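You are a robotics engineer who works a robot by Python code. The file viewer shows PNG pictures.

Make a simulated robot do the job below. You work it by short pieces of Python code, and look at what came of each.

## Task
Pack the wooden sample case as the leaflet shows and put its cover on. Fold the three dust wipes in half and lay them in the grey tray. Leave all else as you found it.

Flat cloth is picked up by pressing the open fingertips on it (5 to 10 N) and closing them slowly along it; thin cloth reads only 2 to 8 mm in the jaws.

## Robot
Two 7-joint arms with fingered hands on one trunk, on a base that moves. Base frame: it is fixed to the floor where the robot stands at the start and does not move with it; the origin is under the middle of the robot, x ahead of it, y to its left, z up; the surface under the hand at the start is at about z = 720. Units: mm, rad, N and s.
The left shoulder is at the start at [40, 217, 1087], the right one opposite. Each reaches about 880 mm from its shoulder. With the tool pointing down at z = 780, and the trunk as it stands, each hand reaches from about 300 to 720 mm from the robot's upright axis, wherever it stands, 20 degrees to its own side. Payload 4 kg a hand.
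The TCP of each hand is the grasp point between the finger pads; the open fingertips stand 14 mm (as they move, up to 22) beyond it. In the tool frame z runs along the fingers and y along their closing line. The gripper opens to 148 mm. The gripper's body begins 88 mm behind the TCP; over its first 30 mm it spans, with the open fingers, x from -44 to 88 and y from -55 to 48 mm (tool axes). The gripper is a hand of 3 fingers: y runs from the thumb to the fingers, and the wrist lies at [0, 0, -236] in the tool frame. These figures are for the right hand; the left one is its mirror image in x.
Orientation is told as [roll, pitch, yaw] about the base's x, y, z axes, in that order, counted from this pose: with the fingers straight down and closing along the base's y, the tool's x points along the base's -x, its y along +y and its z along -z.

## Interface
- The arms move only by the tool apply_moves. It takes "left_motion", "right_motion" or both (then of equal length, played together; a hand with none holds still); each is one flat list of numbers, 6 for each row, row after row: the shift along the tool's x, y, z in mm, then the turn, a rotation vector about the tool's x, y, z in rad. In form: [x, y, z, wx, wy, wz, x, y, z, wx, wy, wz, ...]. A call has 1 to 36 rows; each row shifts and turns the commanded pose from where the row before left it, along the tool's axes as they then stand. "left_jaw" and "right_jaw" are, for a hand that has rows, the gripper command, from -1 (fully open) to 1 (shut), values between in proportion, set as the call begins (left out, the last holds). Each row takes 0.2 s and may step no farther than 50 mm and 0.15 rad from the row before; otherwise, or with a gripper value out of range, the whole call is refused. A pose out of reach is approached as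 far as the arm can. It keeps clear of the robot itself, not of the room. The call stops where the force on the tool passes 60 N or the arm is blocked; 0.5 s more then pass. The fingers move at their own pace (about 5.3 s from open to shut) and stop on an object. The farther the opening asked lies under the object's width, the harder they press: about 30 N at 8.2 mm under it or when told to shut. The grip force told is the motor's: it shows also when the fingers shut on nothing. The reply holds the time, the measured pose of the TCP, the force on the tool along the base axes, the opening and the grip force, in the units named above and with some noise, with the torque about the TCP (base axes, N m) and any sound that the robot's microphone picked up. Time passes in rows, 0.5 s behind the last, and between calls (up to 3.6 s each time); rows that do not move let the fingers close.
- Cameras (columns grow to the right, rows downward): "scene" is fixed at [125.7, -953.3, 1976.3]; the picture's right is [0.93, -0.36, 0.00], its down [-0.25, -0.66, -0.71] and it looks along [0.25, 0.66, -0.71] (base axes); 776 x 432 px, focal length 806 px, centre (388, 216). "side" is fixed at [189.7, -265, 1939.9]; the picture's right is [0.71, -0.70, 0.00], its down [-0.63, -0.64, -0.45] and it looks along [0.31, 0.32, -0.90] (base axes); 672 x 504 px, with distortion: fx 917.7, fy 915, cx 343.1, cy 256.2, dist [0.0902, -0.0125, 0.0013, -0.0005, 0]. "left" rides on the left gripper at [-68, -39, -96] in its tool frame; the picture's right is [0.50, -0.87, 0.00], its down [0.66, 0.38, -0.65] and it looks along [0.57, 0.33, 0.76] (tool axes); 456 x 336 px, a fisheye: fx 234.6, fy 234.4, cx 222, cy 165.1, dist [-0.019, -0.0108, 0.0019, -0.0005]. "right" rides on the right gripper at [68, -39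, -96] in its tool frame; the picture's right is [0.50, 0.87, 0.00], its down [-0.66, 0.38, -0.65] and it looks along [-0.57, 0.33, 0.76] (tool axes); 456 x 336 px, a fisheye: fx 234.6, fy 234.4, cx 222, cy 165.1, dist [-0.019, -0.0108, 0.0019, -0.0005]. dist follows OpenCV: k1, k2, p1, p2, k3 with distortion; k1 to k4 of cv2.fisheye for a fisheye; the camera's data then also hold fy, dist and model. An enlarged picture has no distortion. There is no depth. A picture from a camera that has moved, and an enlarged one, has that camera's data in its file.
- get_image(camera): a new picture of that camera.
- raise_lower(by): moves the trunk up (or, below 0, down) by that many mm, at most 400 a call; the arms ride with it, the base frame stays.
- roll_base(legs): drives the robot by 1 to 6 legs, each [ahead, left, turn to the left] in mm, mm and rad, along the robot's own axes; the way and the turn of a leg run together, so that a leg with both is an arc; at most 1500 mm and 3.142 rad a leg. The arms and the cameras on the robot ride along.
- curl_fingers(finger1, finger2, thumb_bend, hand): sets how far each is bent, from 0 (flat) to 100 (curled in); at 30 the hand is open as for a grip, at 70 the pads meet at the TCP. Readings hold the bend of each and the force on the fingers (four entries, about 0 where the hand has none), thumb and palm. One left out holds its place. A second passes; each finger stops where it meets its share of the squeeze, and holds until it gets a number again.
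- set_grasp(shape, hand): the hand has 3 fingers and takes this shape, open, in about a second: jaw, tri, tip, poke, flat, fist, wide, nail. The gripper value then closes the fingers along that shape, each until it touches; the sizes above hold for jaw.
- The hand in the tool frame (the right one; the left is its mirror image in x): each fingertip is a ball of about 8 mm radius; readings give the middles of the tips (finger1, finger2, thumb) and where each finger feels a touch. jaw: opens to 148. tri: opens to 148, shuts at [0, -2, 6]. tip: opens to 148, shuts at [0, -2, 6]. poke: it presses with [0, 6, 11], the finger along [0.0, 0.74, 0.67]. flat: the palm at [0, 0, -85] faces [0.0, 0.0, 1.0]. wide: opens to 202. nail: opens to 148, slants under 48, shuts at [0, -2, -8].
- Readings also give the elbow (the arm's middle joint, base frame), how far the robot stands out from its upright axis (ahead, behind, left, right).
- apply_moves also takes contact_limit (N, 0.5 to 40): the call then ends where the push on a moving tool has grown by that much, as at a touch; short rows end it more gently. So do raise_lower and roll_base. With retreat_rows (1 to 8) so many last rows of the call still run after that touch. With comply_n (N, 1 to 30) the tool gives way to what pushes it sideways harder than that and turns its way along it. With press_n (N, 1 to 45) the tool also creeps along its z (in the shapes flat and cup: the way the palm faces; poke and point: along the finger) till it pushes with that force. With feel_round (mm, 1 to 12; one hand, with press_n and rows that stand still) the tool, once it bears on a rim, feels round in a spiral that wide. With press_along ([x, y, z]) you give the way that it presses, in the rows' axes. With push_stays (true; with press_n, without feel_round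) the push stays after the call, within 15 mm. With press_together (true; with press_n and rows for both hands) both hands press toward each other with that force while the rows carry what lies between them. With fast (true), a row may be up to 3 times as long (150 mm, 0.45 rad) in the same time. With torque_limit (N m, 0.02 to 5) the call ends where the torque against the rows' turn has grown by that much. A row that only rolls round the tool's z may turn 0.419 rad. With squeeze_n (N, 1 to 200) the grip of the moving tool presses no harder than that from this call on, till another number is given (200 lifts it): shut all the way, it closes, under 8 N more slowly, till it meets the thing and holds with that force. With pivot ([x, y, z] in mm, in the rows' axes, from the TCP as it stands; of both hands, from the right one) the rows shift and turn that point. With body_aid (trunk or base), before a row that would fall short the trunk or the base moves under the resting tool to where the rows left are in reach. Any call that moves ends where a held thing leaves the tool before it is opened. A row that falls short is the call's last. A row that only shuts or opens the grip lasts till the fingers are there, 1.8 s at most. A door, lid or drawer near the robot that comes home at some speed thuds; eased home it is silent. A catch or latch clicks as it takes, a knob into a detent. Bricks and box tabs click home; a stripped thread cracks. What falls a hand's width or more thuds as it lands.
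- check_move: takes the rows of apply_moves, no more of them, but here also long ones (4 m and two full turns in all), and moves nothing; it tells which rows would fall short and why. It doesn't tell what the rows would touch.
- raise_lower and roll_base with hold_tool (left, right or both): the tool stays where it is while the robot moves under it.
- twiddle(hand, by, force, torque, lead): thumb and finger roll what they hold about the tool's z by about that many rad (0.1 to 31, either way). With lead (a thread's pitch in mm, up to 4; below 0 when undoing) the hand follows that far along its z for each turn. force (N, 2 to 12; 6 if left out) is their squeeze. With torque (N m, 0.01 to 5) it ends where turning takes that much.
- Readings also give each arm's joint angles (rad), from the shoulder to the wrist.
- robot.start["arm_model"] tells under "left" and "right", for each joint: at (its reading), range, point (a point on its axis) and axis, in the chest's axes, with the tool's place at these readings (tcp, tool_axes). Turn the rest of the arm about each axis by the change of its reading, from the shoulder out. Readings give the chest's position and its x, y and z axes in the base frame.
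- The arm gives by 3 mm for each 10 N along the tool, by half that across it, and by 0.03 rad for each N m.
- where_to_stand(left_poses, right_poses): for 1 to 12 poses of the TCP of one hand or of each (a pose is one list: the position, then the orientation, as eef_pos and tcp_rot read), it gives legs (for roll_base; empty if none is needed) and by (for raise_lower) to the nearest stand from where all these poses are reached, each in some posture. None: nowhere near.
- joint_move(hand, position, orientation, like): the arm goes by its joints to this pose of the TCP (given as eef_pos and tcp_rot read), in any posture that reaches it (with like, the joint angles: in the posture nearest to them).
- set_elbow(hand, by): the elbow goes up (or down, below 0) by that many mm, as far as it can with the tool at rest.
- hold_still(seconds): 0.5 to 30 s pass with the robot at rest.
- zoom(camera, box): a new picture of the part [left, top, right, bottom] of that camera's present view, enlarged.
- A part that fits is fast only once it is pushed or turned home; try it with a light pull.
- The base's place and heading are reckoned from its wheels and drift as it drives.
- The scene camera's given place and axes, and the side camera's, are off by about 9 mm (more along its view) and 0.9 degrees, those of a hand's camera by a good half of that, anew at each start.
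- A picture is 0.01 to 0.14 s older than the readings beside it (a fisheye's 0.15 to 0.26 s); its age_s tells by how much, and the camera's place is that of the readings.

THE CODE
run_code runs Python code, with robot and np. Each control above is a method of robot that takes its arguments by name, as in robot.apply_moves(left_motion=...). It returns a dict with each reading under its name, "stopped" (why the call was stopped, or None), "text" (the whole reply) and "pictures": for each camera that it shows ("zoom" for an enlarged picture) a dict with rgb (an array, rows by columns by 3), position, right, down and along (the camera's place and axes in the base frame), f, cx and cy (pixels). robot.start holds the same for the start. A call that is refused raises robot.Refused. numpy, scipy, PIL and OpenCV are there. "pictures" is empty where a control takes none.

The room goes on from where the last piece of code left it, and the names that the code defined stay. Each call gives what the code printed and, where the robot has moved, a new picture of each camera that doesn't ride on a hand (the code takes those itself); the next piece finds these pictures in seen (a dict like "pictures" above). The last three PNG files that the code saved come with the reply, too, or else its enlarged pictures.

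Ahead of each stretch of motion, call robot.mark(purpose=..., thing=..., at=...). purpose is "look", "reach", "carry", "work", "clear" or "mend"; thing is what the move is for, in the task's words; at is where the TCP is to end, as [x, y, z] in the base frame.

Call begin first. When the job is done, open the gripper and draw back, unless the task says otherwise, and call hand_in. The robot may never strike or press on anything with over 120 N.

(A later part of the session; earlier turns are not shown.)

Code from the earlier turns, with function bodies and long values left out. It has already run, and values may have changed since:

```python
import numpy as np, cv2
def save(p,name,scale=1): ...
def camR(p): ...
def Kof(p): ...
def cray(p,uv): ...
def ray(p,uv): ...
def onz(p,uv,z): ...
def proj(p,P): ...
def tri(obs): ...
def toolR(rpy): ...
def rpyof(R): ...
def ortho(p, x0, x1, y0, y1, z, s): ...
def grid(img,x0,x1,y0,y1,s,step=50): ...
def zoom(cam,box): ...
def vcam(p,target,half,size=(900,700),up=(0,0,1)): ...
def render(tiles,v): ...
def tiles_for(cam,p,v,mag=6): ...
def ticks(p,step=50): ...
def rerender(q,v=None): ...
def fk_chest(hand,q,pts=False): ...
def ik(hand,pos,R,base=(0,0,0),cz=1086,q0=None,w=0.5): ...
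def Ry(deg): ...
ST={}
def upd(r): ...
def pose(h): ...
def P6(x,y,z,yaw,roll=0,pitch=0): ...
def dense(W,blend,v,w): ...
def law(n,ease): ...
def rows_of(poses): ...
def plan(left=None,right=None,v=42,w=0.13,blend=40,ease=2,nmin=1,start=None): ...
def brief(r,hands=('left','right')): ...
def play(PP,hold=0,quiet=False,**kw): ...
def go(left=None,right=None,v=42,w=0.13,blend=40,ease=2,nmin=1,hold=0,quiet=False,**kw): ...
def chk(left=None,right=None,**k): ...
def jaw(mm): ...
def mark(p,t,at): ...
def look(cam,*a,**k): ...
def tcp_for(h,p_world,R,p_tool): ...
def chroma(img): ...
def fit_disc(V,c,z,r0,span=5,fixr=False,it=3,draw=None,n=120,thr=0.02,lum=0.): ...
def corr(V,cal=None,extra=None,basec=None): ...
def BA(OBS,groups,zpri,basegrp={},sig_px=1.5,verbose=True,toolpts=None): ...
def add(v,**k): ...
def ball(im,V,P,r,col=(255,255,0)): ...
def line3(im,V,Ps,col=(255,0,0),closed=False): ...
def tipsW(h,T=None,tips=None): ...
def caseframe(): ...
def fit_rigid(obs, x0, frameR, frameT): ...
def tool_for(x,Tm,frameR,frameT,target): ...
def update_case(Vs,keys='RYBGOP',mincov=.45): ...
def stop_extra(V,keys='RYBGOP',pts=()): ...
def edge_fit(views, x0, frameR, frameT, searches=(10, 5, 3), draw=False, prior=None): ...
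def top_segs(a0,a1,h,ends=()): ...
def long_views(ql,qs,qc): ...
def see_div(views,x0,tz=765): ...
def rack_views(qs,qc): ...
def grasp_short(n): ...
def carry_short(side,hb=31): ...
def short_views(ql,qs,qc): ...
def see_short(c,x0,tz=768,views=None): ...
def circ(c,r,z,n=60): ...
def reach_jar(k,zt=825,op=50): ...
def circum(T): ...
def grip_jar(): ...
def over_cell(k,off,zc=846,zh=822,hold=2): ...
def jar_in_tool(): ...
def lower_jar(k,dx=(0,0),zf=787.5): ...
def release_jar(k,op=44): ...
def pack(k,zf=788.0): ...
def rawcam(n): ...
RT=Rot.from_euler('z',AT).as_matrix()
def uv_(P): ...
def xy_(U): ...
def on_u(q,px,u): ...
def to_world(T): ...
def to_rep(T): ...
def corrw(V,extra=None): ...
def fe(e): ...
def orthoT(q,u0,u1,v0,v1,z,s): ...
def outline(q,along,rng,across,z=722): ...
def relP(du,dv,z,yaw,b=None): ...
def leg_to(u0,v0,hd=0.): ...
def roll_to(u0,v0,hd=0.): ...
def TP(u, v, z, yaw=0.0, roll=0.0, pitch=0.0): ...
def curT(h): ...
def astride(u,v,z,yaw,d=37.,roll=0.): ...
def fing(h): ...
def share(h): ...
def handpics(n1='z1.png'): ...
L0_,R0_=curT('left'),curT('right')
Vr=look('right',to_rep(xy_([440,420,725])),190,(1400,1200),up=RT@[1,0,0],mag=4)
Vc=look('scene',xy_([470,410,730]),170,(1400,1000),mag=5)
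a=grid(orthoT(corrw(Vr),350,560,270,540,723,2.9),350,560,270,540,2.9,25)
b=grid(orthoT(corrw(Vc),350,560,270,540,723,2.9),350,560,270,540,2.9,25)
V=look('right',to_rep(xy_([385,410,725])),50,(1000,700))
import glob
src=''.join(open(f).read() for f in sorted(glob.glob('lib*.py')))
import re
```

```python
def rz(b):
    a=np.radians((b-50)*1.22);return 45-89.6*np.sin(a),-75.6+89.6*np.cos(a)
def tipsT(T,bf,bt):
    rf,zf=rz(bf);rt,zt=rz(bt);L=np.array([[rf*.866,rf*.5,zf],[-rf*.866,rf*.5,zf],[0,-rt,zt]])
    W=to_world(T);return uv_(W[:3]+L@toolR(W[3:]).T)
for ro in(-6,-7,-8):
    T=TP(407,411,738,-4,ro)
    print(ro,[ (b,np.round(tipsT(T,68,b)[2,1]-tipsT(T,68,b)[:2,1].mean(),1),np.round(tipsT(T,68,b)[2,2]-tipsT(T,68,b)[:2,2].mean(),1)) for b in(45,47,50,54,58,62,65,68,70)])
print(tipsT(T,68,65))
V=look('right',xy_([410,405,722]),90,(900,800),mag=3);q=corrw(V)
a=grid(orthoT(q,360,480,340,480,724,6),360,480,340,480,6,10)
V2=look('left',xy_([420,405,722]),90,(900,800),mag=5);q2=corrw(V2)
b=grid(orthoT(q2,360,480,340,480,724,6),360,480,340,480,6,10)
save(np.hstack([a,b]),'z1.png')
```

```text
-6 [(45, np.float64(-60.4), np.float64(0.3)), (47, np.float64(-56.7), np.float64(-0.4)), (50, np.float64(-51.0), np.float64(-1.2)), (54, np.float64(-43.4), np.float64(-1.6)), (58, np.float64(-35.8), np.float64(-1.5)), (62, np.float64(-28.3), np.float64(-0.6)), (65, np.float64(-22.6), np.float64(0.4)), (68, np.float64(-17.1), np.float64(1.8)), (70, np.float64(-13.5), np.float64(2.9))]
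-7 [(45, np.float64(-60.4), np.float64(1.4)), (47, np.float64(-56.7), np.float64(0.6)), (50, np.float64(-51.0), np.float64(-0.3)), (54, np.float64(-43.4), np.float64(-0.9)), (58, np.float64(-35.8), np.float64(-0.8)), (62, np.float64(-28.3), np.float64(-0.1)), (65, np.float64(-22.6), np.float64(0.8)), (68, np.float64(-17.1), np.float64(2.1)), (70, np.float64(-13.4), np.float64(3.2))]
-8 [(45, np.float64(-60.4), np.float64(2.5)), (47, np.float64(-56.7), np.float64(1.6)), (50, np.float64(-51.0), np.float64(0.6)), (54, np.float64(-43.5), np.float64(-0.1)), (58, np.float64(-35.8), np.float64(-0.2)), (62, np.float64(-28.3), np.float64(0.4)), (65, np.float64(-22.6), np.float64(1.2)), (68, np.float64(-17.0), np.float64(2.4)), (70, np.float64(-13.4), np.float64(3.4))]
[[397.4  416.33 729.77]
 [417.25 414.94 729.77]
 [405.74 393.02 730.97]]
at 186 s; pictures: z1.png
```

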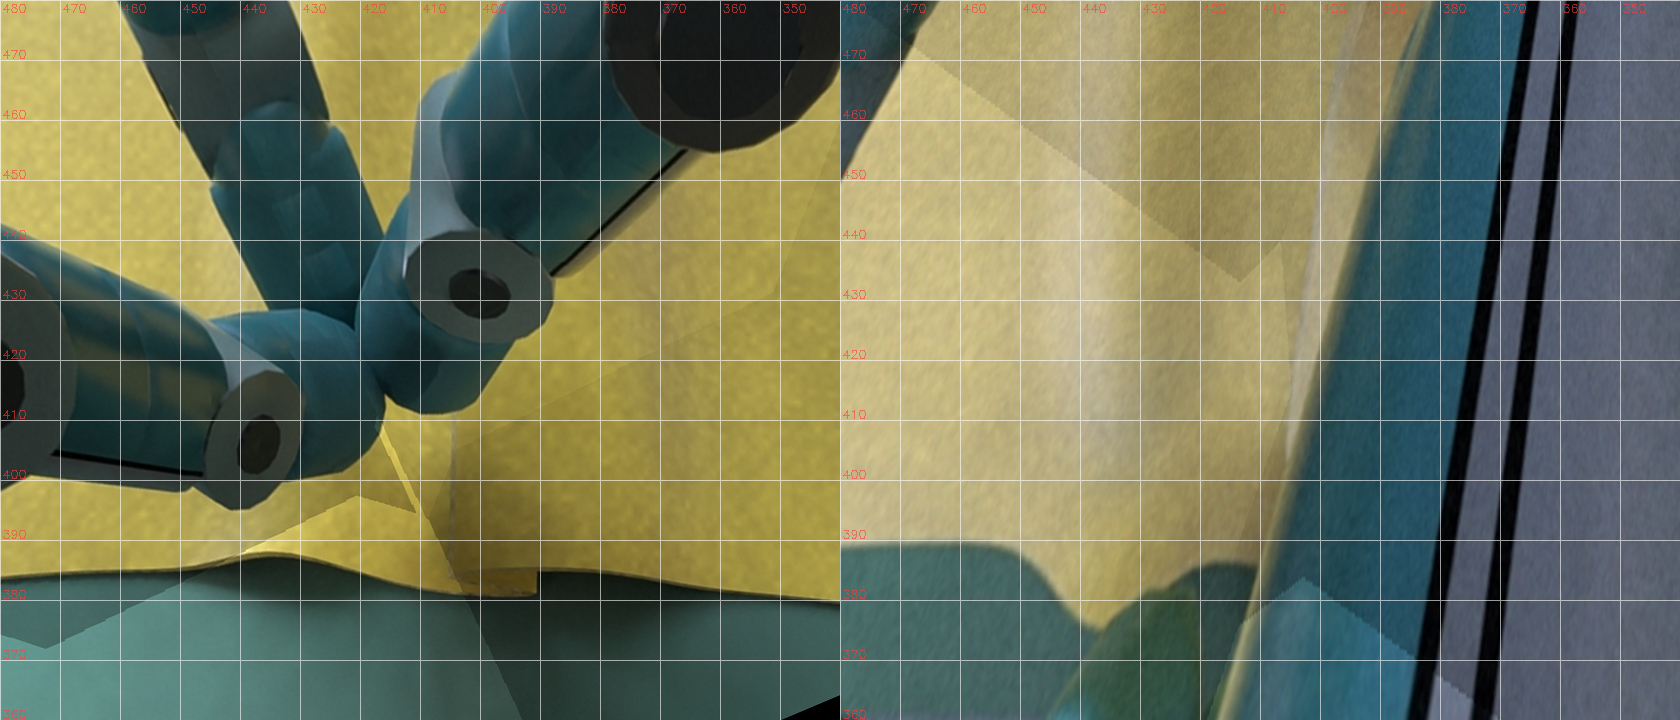

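```python
T=TP(407,411,743,-4,-7)
mark('mend','yellow dust wipe',TP(407,411,738,-4,-7))
r=upd(robot.curl_fingers(finger1=68,finger2=68,thumb_bend=65,hand='right'))
go(right=[T],v=6,w=.04,ease=1)
r=upd(robot.apply_moves(right_motion=[0.]*6*7,press_n=8));brief(r,('right',));fing('right');share('right')
handpics('z1.png')
```

```text
right t=188.5 [305.7 484.5 742.9] [-6.99  0.    8.82] F [0.5 0.2 0.2] M [-0.02  0.11  0.  ] open 10.3 grip 0.0 q [ 1.56  0.09 -1.93  1.94  1.94 -1.62  0.86]
right t=190.5 [305.4 484.2 736. ] [-6.82  0.    8.82] F [-1.9  0.6  8.5] M [ 0.04  0.08 -0.01] open 9.9 grip 0.8 q [ 1.54  0.09 -1.94  1.94  1.93 -1.61  0.85]
right [406.74 410.36 736.    -6.82   0.    -4.17] bend [68.0, 68.0, 65.0] tips [[10.0, 6.3, 5.8], [-9.7, 5.8, 6.0], [0.1, -17.3, 6.7]] f [0.0, 1.2, 0.0, 0.0, 0.0, 0.0] F [-1.9, 0.6, 8.5] M [0.04, 0.08, -0.01] open 9.9
right Fz 8.5 thumb -0.1 Fy -0.1 z 736.0 tips [[10.0, 6.3, 5.8], [-9.7, 5.8, 6.0], [0.1, -17.3, 6.7]]
at 191 s; pictures: scene, side, z1.png
```

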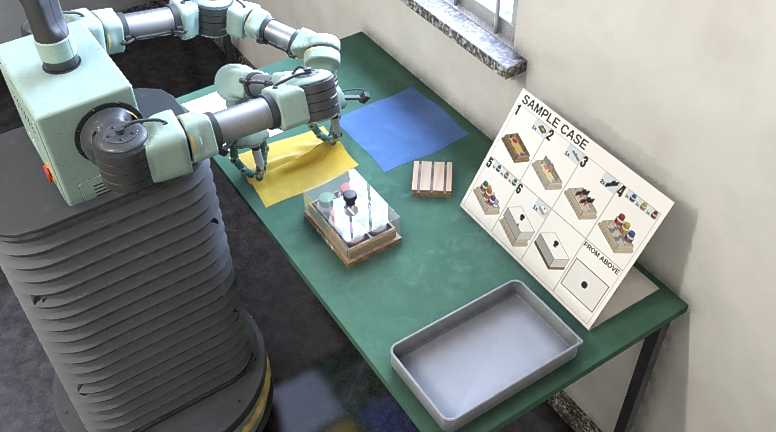

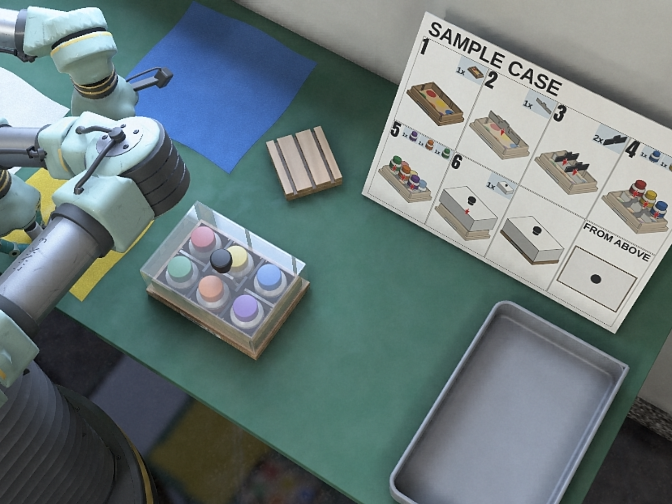

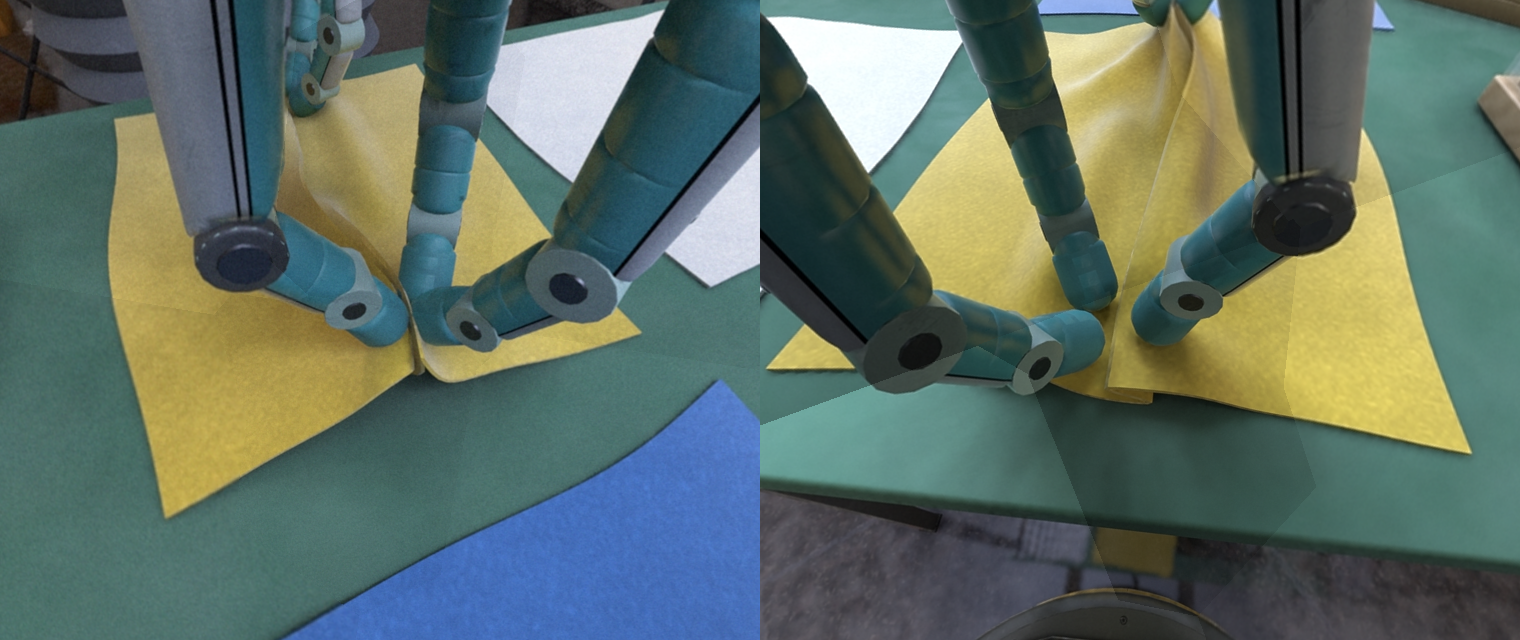

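```python
seen_=set()
def scan(o,name,d=0):
    if id(o) in seen_ or d>3: return
    seen_.add(id(o))
    if isinstance(o,dict):
        for h in('left','right'):
            if h+'_fingertips' in o: print(name,h,o.get('time'),o.get(h+'_bend'),o[h+'_fingertips'],o.get(h+'_opening'))
        for k,v in o.items():
            if isinstance(v,(dict,list,tuple)): scan(v,name+'.'+str(k),d+1)
    elif isinstance(o,(list,tuple)) and len(o)<200:
        for i,v in enumerate(o):
            if isinstance(v,(dict,list,tuple)): scan(v,name+'[%d]'%i,d+1)
for k,v in list(globals().items()):
    if not k.startswith('__'): scan(v,k)
scan(robot.start,'start')
print([k for k in robot.start if k not in('pictures','text')])
V=look('right',pose('right')[:3]+[0,0,-8],45,(900,800),mag=5);save(V,'z1.png')
```

```text
r left 190.5 [71.0, 71.0, 66.0] [[-2.9, 2.0, 6.2], [6.2, 2.0, 5.5], [0.0, -14.3, 5.5]] 3.8
r right 190.5 [68.0, 68.0, 65.0] [[10.0, 6.3, 5.8], [-9.7, 5.8, 6.0], [0.1, -17.3, 6.7]] 9.9
ST left 190.5 [71.0, 71.0, 66.0] [[-2.9, 2.0, 6.2], [6.2, 2.0, 5.5], [0.0, -14.3, 5.5]] 3.8
ST right 190.5 [68.0, 68.0, 65.0] [[10.0, 6.3, 5.8], [-9.7, 5.8, 6.0], [0.1, -17.3, 6.7]] 9.9
T2 left 5.5 [64.0, 64.0, 64.0] [[-17.3, 10.0, 5.7], [17.2, 10.2, 6.8], [-0.6, -20.1, 6.7]] 23.2
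T2 right 5.5 [30.0, 30.0, 30.0] [[70.4, 41.0, 5.8], [-71.5, 41.4, 5.7], [0.3, -83.0, 5.6]] 148.0
start left 0.0 [30.0, 30.0, 30.0] [[-70.9, 41.4, 6.6], [70.9, 40.8, 6.8], [0.0, -81.4, 5.5]] 148.0
start right 0.0 [30.0, 30.0, 30.0] [[70.4, 41.0, 5.8], [-71.5, 41.4, 5.7], [0.3, -83.0, 5.6]] 148.0
['stopped', 'time', 'left_eef_pos', 'left_tcp_rot', 'left_ft_force', 'left_moment', 'left_opening', 'left_grasp_force', 'left_shape', 'left_bend', 'left_finger forces', 'left_fingertips', 'left_joint angles', 'left_elbow', 'right_eef_pos', 'right_tcp_rot', 'right_ft_force', 'right_moment', 'right_opening', 'right_grasp_force', 'right_shape', 'right_bend', 'right_finger forces', 'right_fingertips', 'right_joint angles', 'right_elbow', 'trunk travel left (down, up)', 'robot x, y, heading', 'stands out', 'chest position', 'chest axes', 'arm_model']
at 191 s; pictures: z1.png
```

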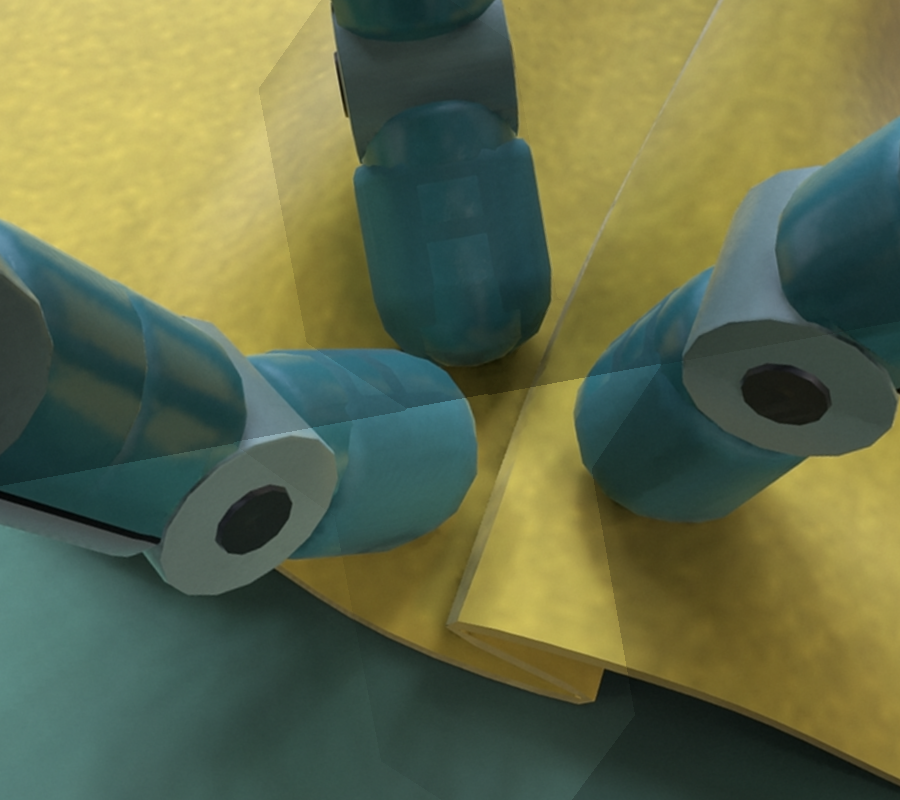

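```python
c=curT('right')
go(right=[TP(c[0],c[1]-0.8,c[2]-0.3,-4,1.0)],v=6,w=.06,ease=1,hold=3,press_n=8);share('right')
r=upd(robot.curl_fingers(thumb_bend=47,hand='right'));fing('right');share('right')
V=look('right',pose('right')[:3]+[0,-20,-8],110,(1000,800),mag=3);save(V,'z1.png')
```

```text
right t=192.1 [305.5 482.1 736. ] [ 0.63 -0.11  9.17] F [-0.7 -1.7  8.7] M [-0.13  0.12  0.  ] open 9.5 grip 0.0 q [ 1.5   0.2  -1.89  2.02  1.8  -1.54  0.82]
right Fz 8.7 thumb 6.2 Fy -1.5 z 736.0 tips [[8.7, 6.3, 5.8], [-9.7, 5.8, 6.0], [-0.1, -17.1, 4.7]]
right [406.81 409.31 735.6    0.8   -0.11  -3.82] bend [69.0, 68.0, 47.0] tips [[10.2, 4.9, 5.8], [-9.7, 5.8, 6.0], [-1.0, -49.2, 5.6]] f [0.0, 0.1, 0.1, 0.0, 0.0, 0.1] F [-0.6, 1.3, 5.2] M [-0.16, 0.15, 0.02] open 40.0
right Fz 5.2 thumb 3.3 Fy 1.5 z 735.6 tips [[10.2, 4.9, 5.8], [-9.7, 5.8, 6.0], [-1.0, -49.2, 5.6]]
at 193 s; pictures: scene, side, z1.png
```

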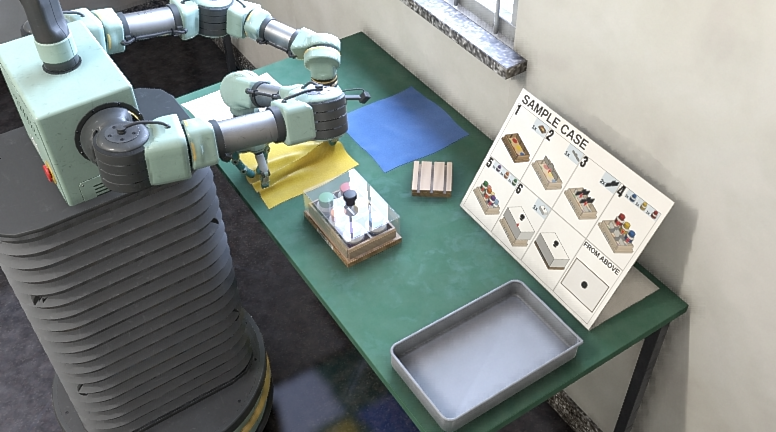

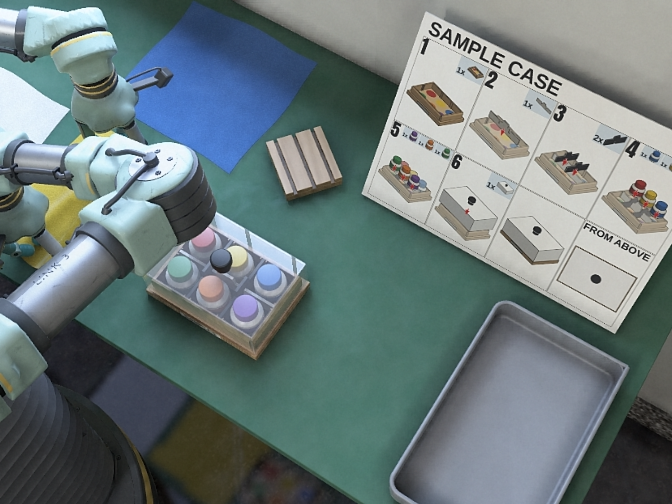

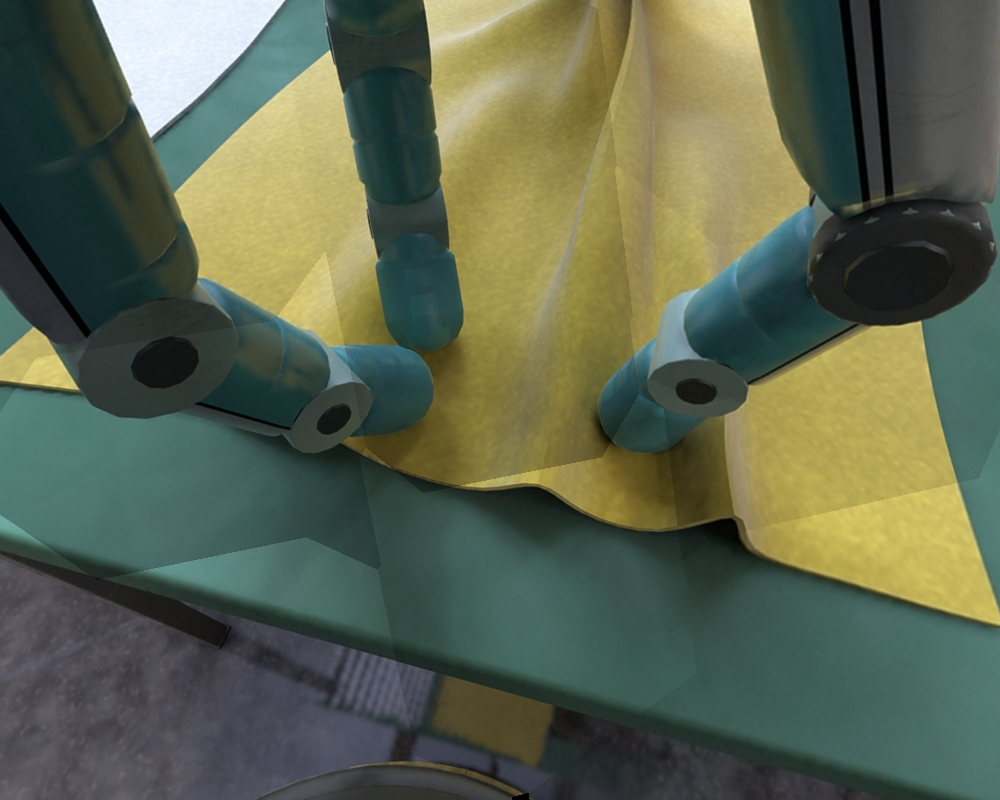

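```python
c=curT('right')
r=upd(robot.apply_moves(right_motion=[0,0,0,float(np.radians(.5)),0,0]+[0.]*6*2,press_n=9));fing('right');share('right')
r=upd(robot.curl_fingers(thumb_bend=59,hand='right'));fing('right');share('right')
V=look('right',pose('right')[:3]+[0,-10,-8],90,(1000,800),mag=3);save(V,'z1.png')
```

```text
right [406.95 409.49 735.3    0.63   0.29  -3.71] bend [69.0, 68.0, 47.0] tips [[10.2, 4.9, 5.8], [-9.7, 5.8, 6.0], [-1.0, -49.9, 5.7]] f [0.1, 0.1, 0.0, 0.0, 0.0, 0.0] F [-1.6, 1.1, 9.5] M [-0.09, 0.03, 0.03] open 40.3
right Fz 9.5 thumb 2.8 Fy 1.4 z 735.3 tips [[10.2, 4.9, 5.8], [-9.7, 5.8, 6.0], [-1.0, -49.9, 5.7]]
right [406.88 406.94 736.1   -0.17   0.29  -3.71] bend [68.0, 68.0, 56.0] tips [[10.0, 7.3, 5.9], [-9.7, 5.8, 6.0], [-0.4, -36.5, 7.0]] f [0.0, 0.0, 0.0, 0.0, 0.0, 0.0] F [-0.1, -4.6, 13.1] M [-0.44, 0.08, 0.01] open 29.9
right Fz 13.1 thumb 10.4 Fy -4.6 z 736.1 tips [[10.0, 7.3, 5.9], [-9.7, 5.8, 6.0], [-0.4, -36.5, 7.0]]
at 196 s; pictures: scene, side, z1.png
```

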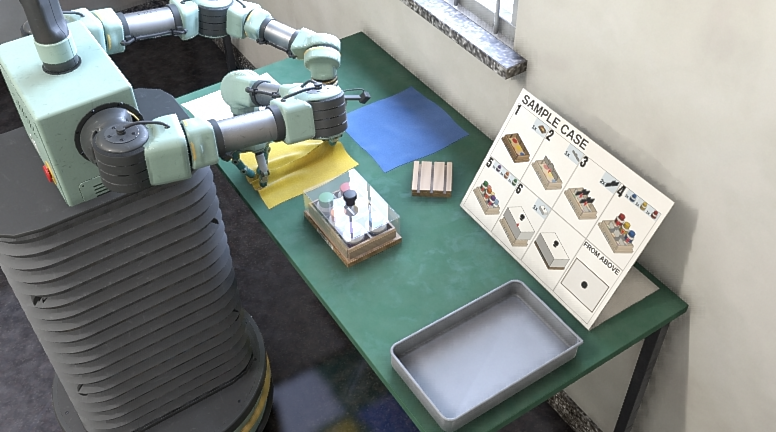

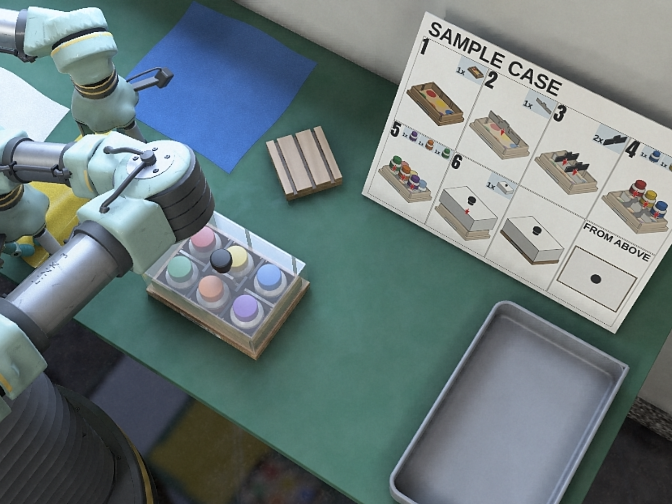

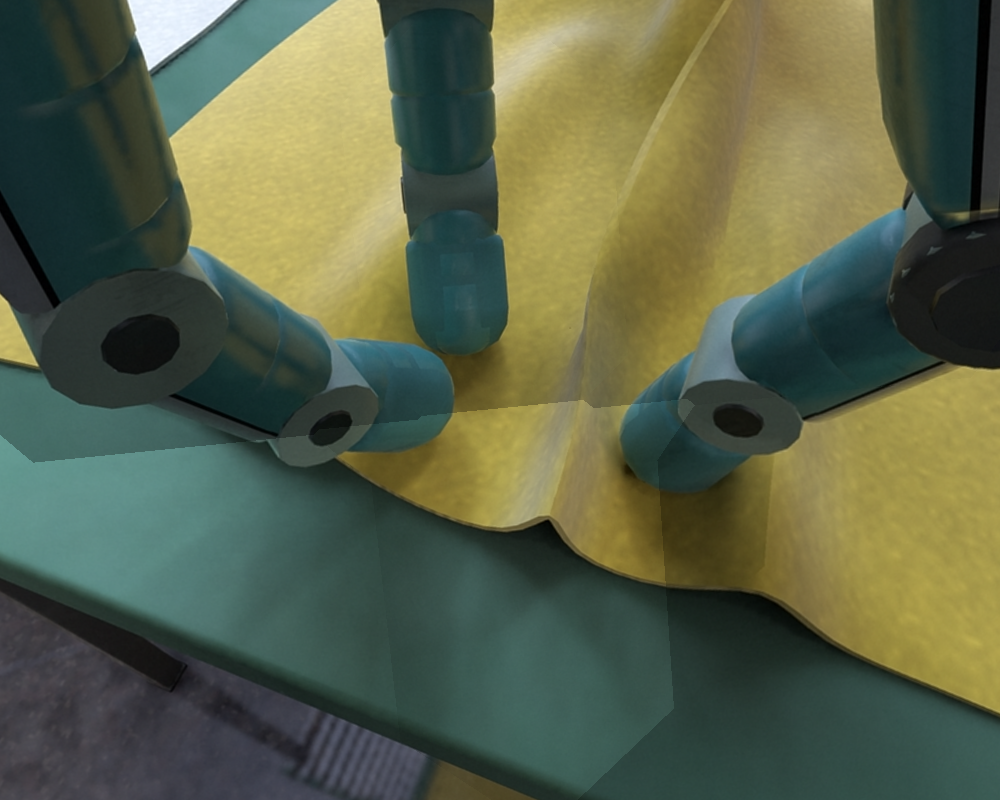

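```python
def rollrow(deg): return [0,0,0,float(-np.radians(deg)),0,0]   # tool x = -base x
c=curT('right')
r=upd(robot.apply_moves(right_motion=rollrow(-1.2)+[0.]*6*1,press_n=8));fing('right');share('right')
r=upd(robot.curl_fingers(thumb_bend=66,hand='right'));fing('right');share('right')
V=look('right',pose('right')[:3]+[0,-10,-8],90,(1000,800),mag=3);save(V,'z1.png')
```

```text
right [406.58 409.67 735.6   -1.03   0.17  -3.71] bend [69.0, 68.0, 59.0] tips [[9.8, 4.9, 5.3], [-9.9, 5.3, 6.0], [0.1, -28.9, 6.2]] f [0.0, 0.0, 0.0, 0.0, 0.1, 0.0] F [-0.5, 0.4, 5.1] M [-0.07, 0.13, 0.01] open 20.2
right Fz 5.1 thumb 2.3 Fy 0.4 z 735.6 tips [[9.8, 4.9, 5.3], [-9.9, 5.3, 6.0], [0.1, -28.9, 6.2]]
right [406.76 407.78 736.1   -1.32   0.17  -3.71] bend [68.0, 68.0, 65.0] tips [[9.8, 4.9, 5.3], [-10.2, 6.0, 5.7], [0.6, -18.6, 6.6]] f [0.0, 0.1, 0.0, 0.0, 0.0, 0.0] F [0.2, -3.1, 5.8] M [-0.21, 0.03, 0.02] open 11.5
right Fz 5.7 thumb 8.0 Fy -3.2 z 736.1 tips [[9.8, 4.9, 5.3], [-10.2, 6.0, 5.7], [0.6, -18.6, 6.6]]
at 198 s; pictures: scene, side, z1.png
```

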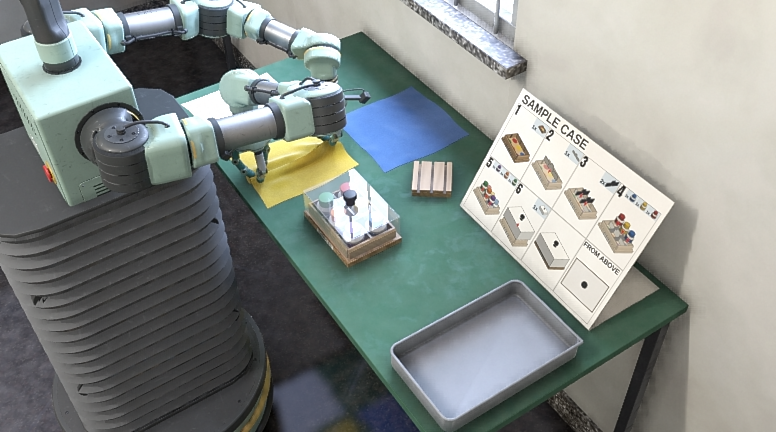

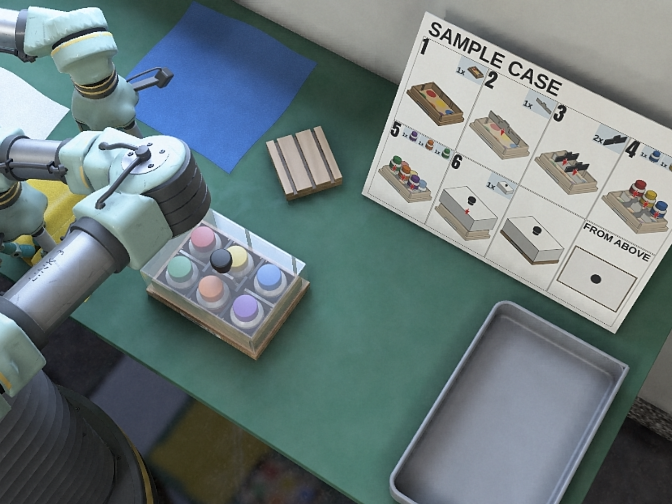

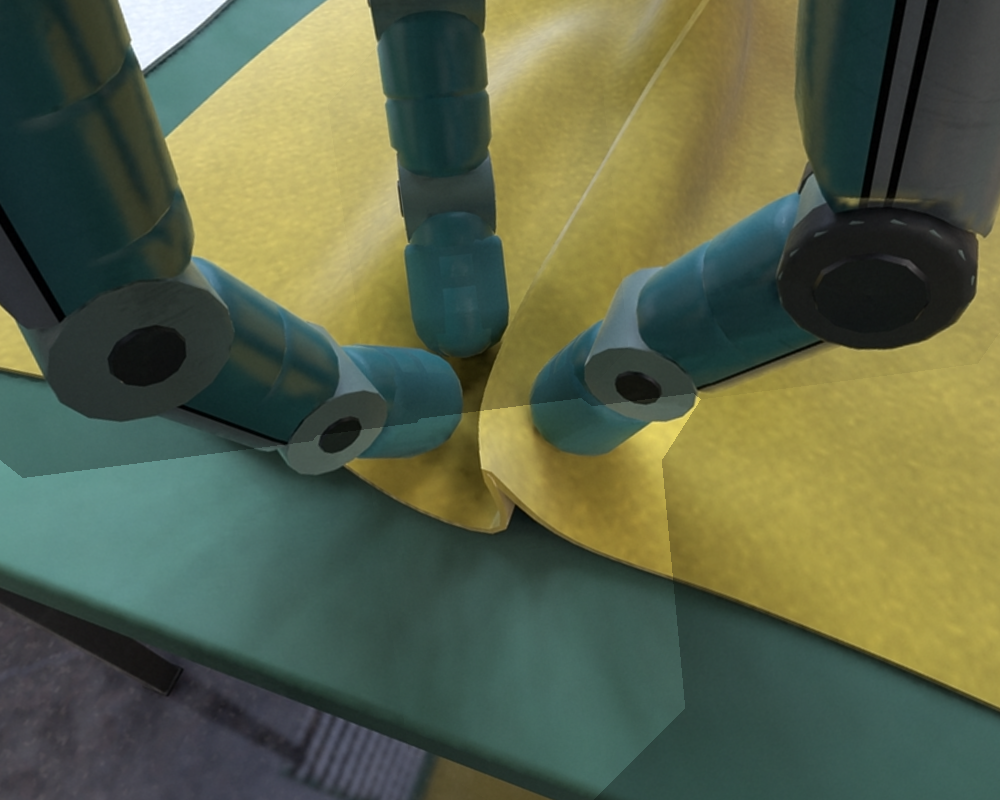

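```python
V=look('right',pose('right')[:3]+[-8,-3,-8],35,(800,800),mag=6)
V2=look('left',pose('right')[:3]+[0,0,-8],40,(800,800),mag=6)
q=corrw(V);im=V['rgb'].copy()
c=curT('right')
for z in(722,726,730,734,738):
    line3(im,q,xy_([[383,395,z],[383,410,z]]),(255,0,0))
for v in(395,400,405,410):
    line3(im,q,xy_([[383,v,722],[383,v,738]]),(255,0,0))
save(np.hstack([im,V2['rgb']]),'z1.png')
```

```text
at 198 s; pictures: z1.png
```

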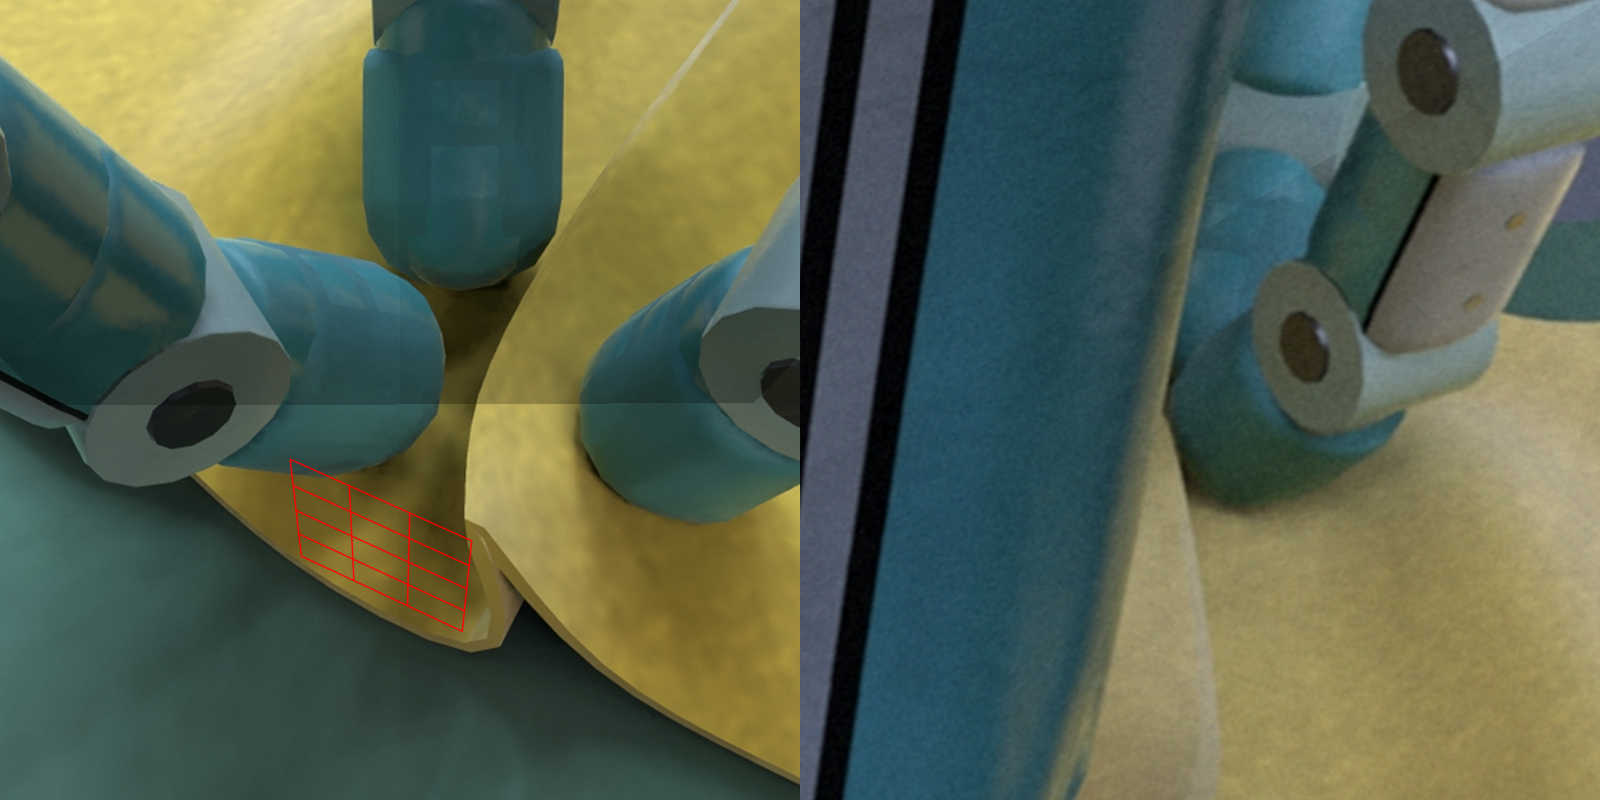

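```python
r=upd(robot.curl_fingers(thumb_bend=70,hand='right'));fing('right')
r=upd(robot.apply_moves(right_motion=[0.]*6*3,right_jaw=1,squeeze_n=20));brief(r,('right',));fing('right')
V=look('right',pose('right')[:3]+[-8,-3,-8],50,(800,800),mag=6)
save(V,'z1.png')
```

```text
right [406.73 405.84 737.4   -1.6    0.11  -3.71] bend [68.0, 68.0, 69.0] tips [[9.3, 6.5, 6.4], [-10.2, 6.0, 5.7], [0.7, -15.4, 7.8]] f [0.0, 0.0, 0.0, 0.1, 0.0, 0.0] F [0.8, -7.6, 11.6] M [-0.4, 0.04, 0.0] open 8.5
right t=199.6 [306.2 480.9 737.8] [-1.38  0.11  9.28] F [-1.4  7.3 11.5] M [-0.02  0.24 -0.02] open 0.0 grip 19.9 q [ 1.51  0.17 -1.9   2.    1.84 -1.56  0.82]
right [406.78 406.96 737.8   -1.38   0.11  -3.71] bend [70.0, 71.0, 69.0] tips [[5.0, 2.0, 7.4], [-4.4, 2.4, 7.2], [0.3, -13.9, 8.0]] f [0.0, 0.0, 0.1, 0.1, 0.0, 0.0] F [-1.4, 7.3, 11.5] M [-0.02, 0.24, -0.02] open 0.0
at 200 s; pictures: scene, side, z1.png
```

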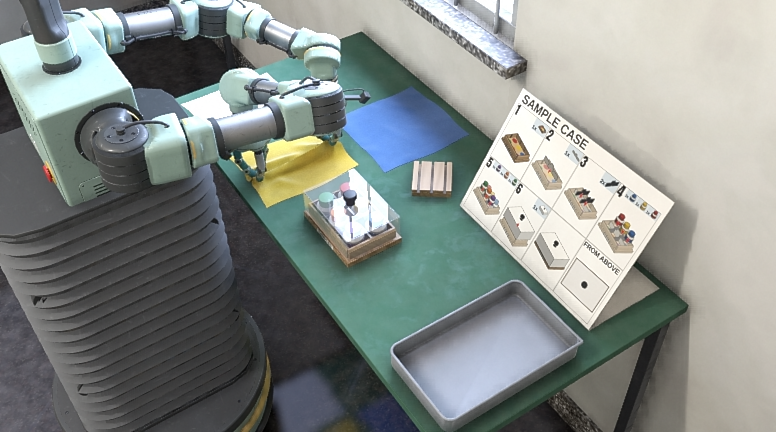

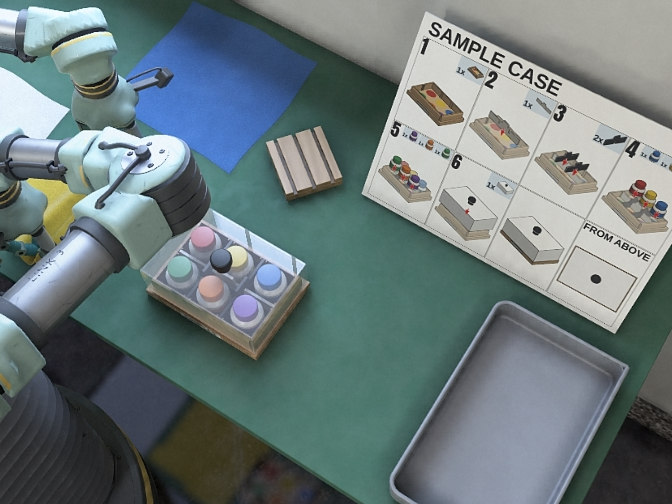

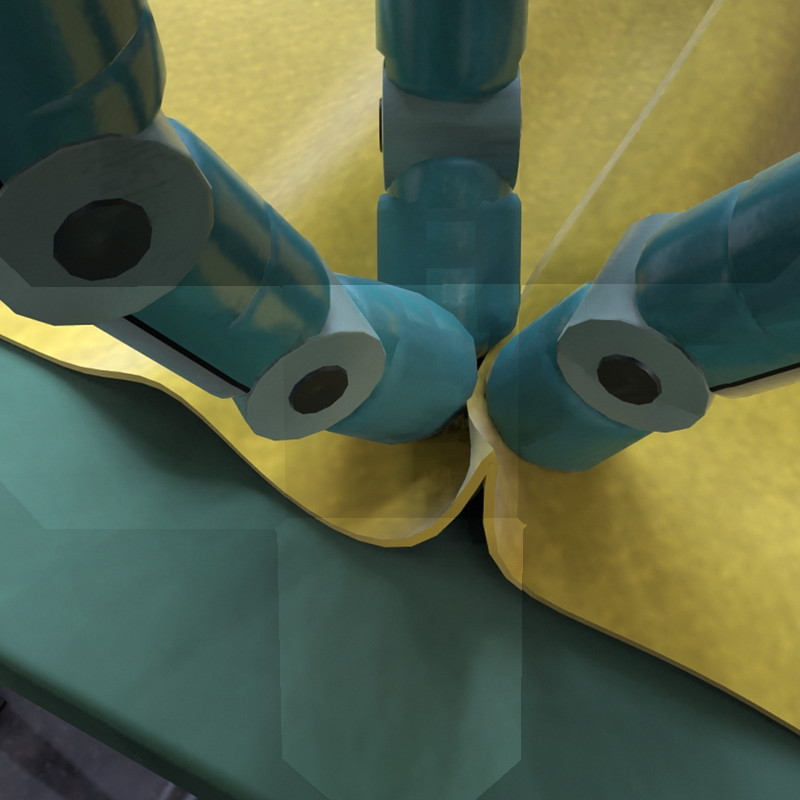

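```python
mark('carry','yellow dust wipe',TP(406.8,407,970,0))
go(left=[TP(604,402,800,-3)],right=[TP(406.8,408,756,-3.5),TP(406.8,407,800,-3)],v=14,blend=10,ease=2,hold=1)
fing('left');fing('right')
handpics('z1.png')
```

```text
left t=201.7 [499.4 520.9 800. ] [0.  0.  9.8] F [-0.3  0.4 -0.6] M [-0.07 -0.05  0.02] open 3.8 grip 19.7 q [ 1.51  0.14 -1.64  1.26 -2.16  1.78 -1.05]
right t=201.7 [305.6 481.8 795.6] [ 0.63 -0.17  9.8 ] F [ 0.4  0.5 -0.3] M [-0.08  0.07  0.  ] open 0.0 grip 20.1 q [ 1.64  0.2  -1.84  2.08  1.95 -1.55  0.83]
left [604.02 402.51 800.     0.     0.    -3.19] bend [71.0, 71.0, 66.0] tips [[-2.9, 2.0, 6.2], [6.6, 3.6, 4.6], [0.0, -14.3, 5.5]] f [0.0, 0.1, 0.1, 0.0, 0.0, 0.0] F [-0.3, 0.4, -0.6] M [-0.07, -0.05, 0.02] open 3.8
right [406.4  407.97 795.6    0.63  -0.17  -3.19] bend [71.0, 71.0, 69.0] tips [[4.8, 0.5, 7.2], [-4.4, 2.4, 7.2], [0.0, -12.7, 7.7]] f [0.0, 0.0, 0.0, 0.0, 0.2, 0.1] F [0.4, 0.5, -0.3] M [-0.08, 0.07, 0.0] open 0.0
at 202 s; pictures: scene, side, z1.png
```

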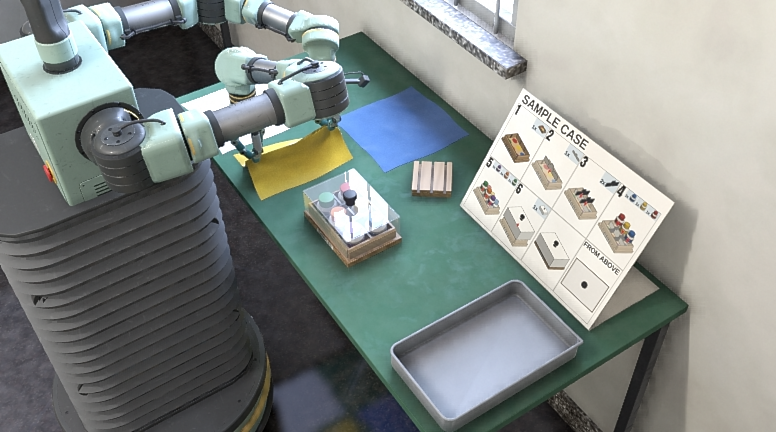

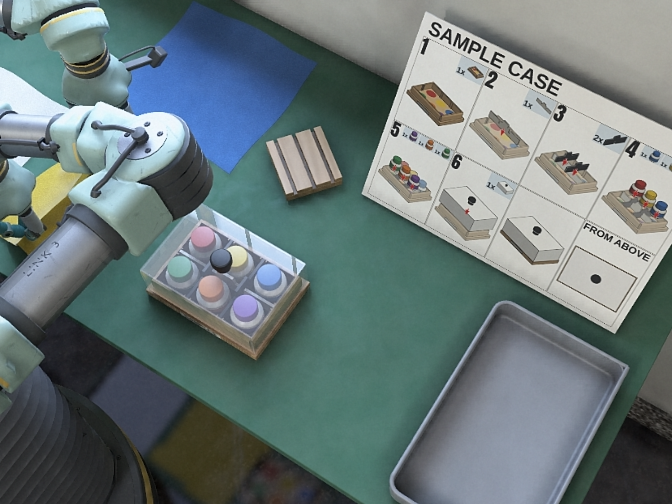

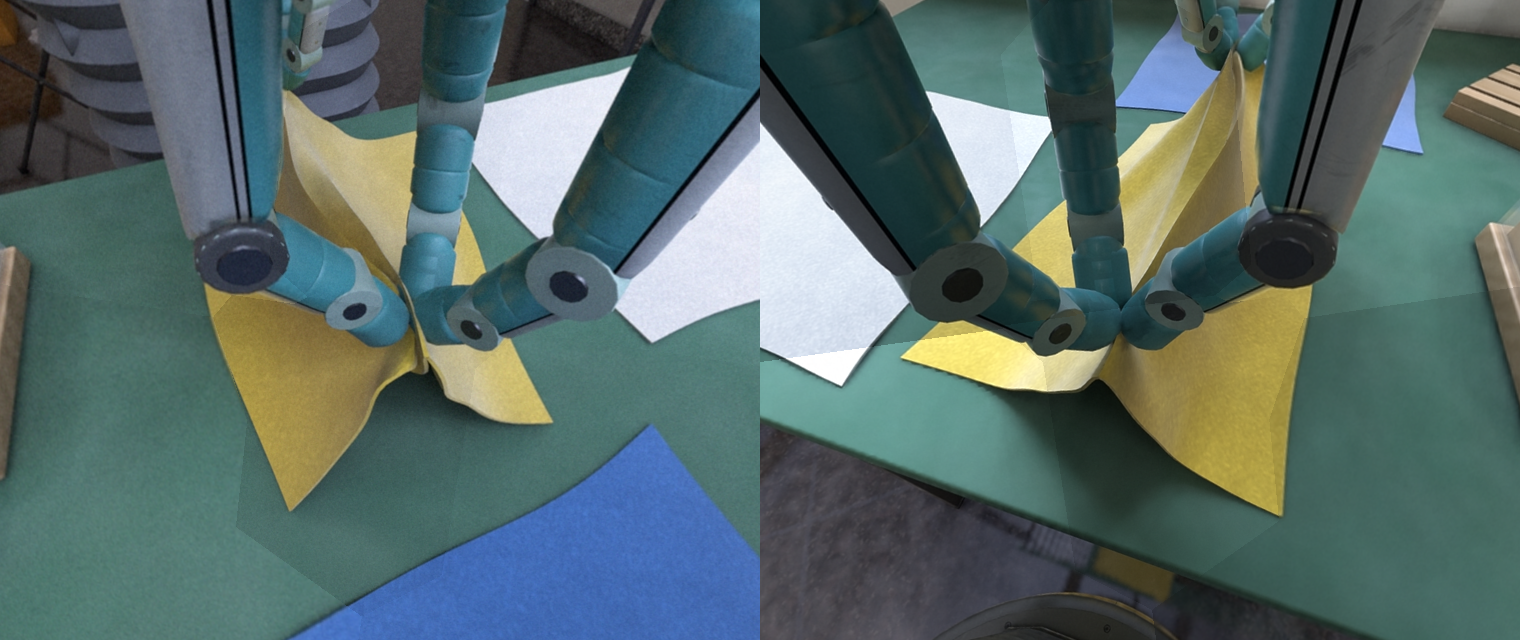

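```python
go(left=[TP(604,403,962,0)],right=[TP(407,403,970,0)],v=26,ease=2,hold=2)
fing('left');fing('right')
a=look('scene',xy_([505,400,905]),170,(800,640),mag=4)
b=look('left',xy_([560,400,900]),170,(700,640),mag=2)
c_=look('right',xy_([450,400,900]),170,(700,640),mag=2)
save(a,'z1.png');save(np.hstack([b['rgb'],c_['rgb']]),'z2.png')
```

```text
left t=204.2 [499.  521.7 961.5] [-0.11  0.11 13.12] F [-0.2 -0.5 -0.7] M [ 0.05 -0.03  0.01] open 3.8 grip 20.1 q [ 1.8   0.12 -1.59  1.22 -2.05  2.03 -1.16]
right t=204.2 [307.9 478.1 969.8] [-0.23 -0.11 13.01] F [ 0.9  0.3 -0.6] M [-0.05  0.15 -0.02] open 0.0 grip 20.0 q [ 2.02  0.24 -1.67  2.02  2.48 -1.68  0.67]
left [603.81 403.38 961.5   -0.11   0.11   0.13] bend [71.0, 71.0, 66.0] tips [[-4.3, 1.7, 5.9], [6.6, 3.6, 4.6], [0.0, -14.3, 5.5]] f [0.0, 0.1, 0.1, 0.0, 0.1, 0.0] F [-0.2, -0.5, -0.7] M [0.05, -0.03, 0.01] open 3.8
right [407.8  403.85 969.8   -0.23  -0.11   0.02] bend [71.0, 71.0, 69.0] tips [[4.8, 0.5, 7.2], [-4.4, 2.4, 7.2], [0.0, -12.7, 7.7]] f [0.1, 0.0, 0.1, 0.0, 0.1, 0.0] F [0.9, 0.3, -0.6] M [-0.05, 0.15, -0.02] open 0.0
at 206 s; pictures: scene, side, z1.png, z2.png
```

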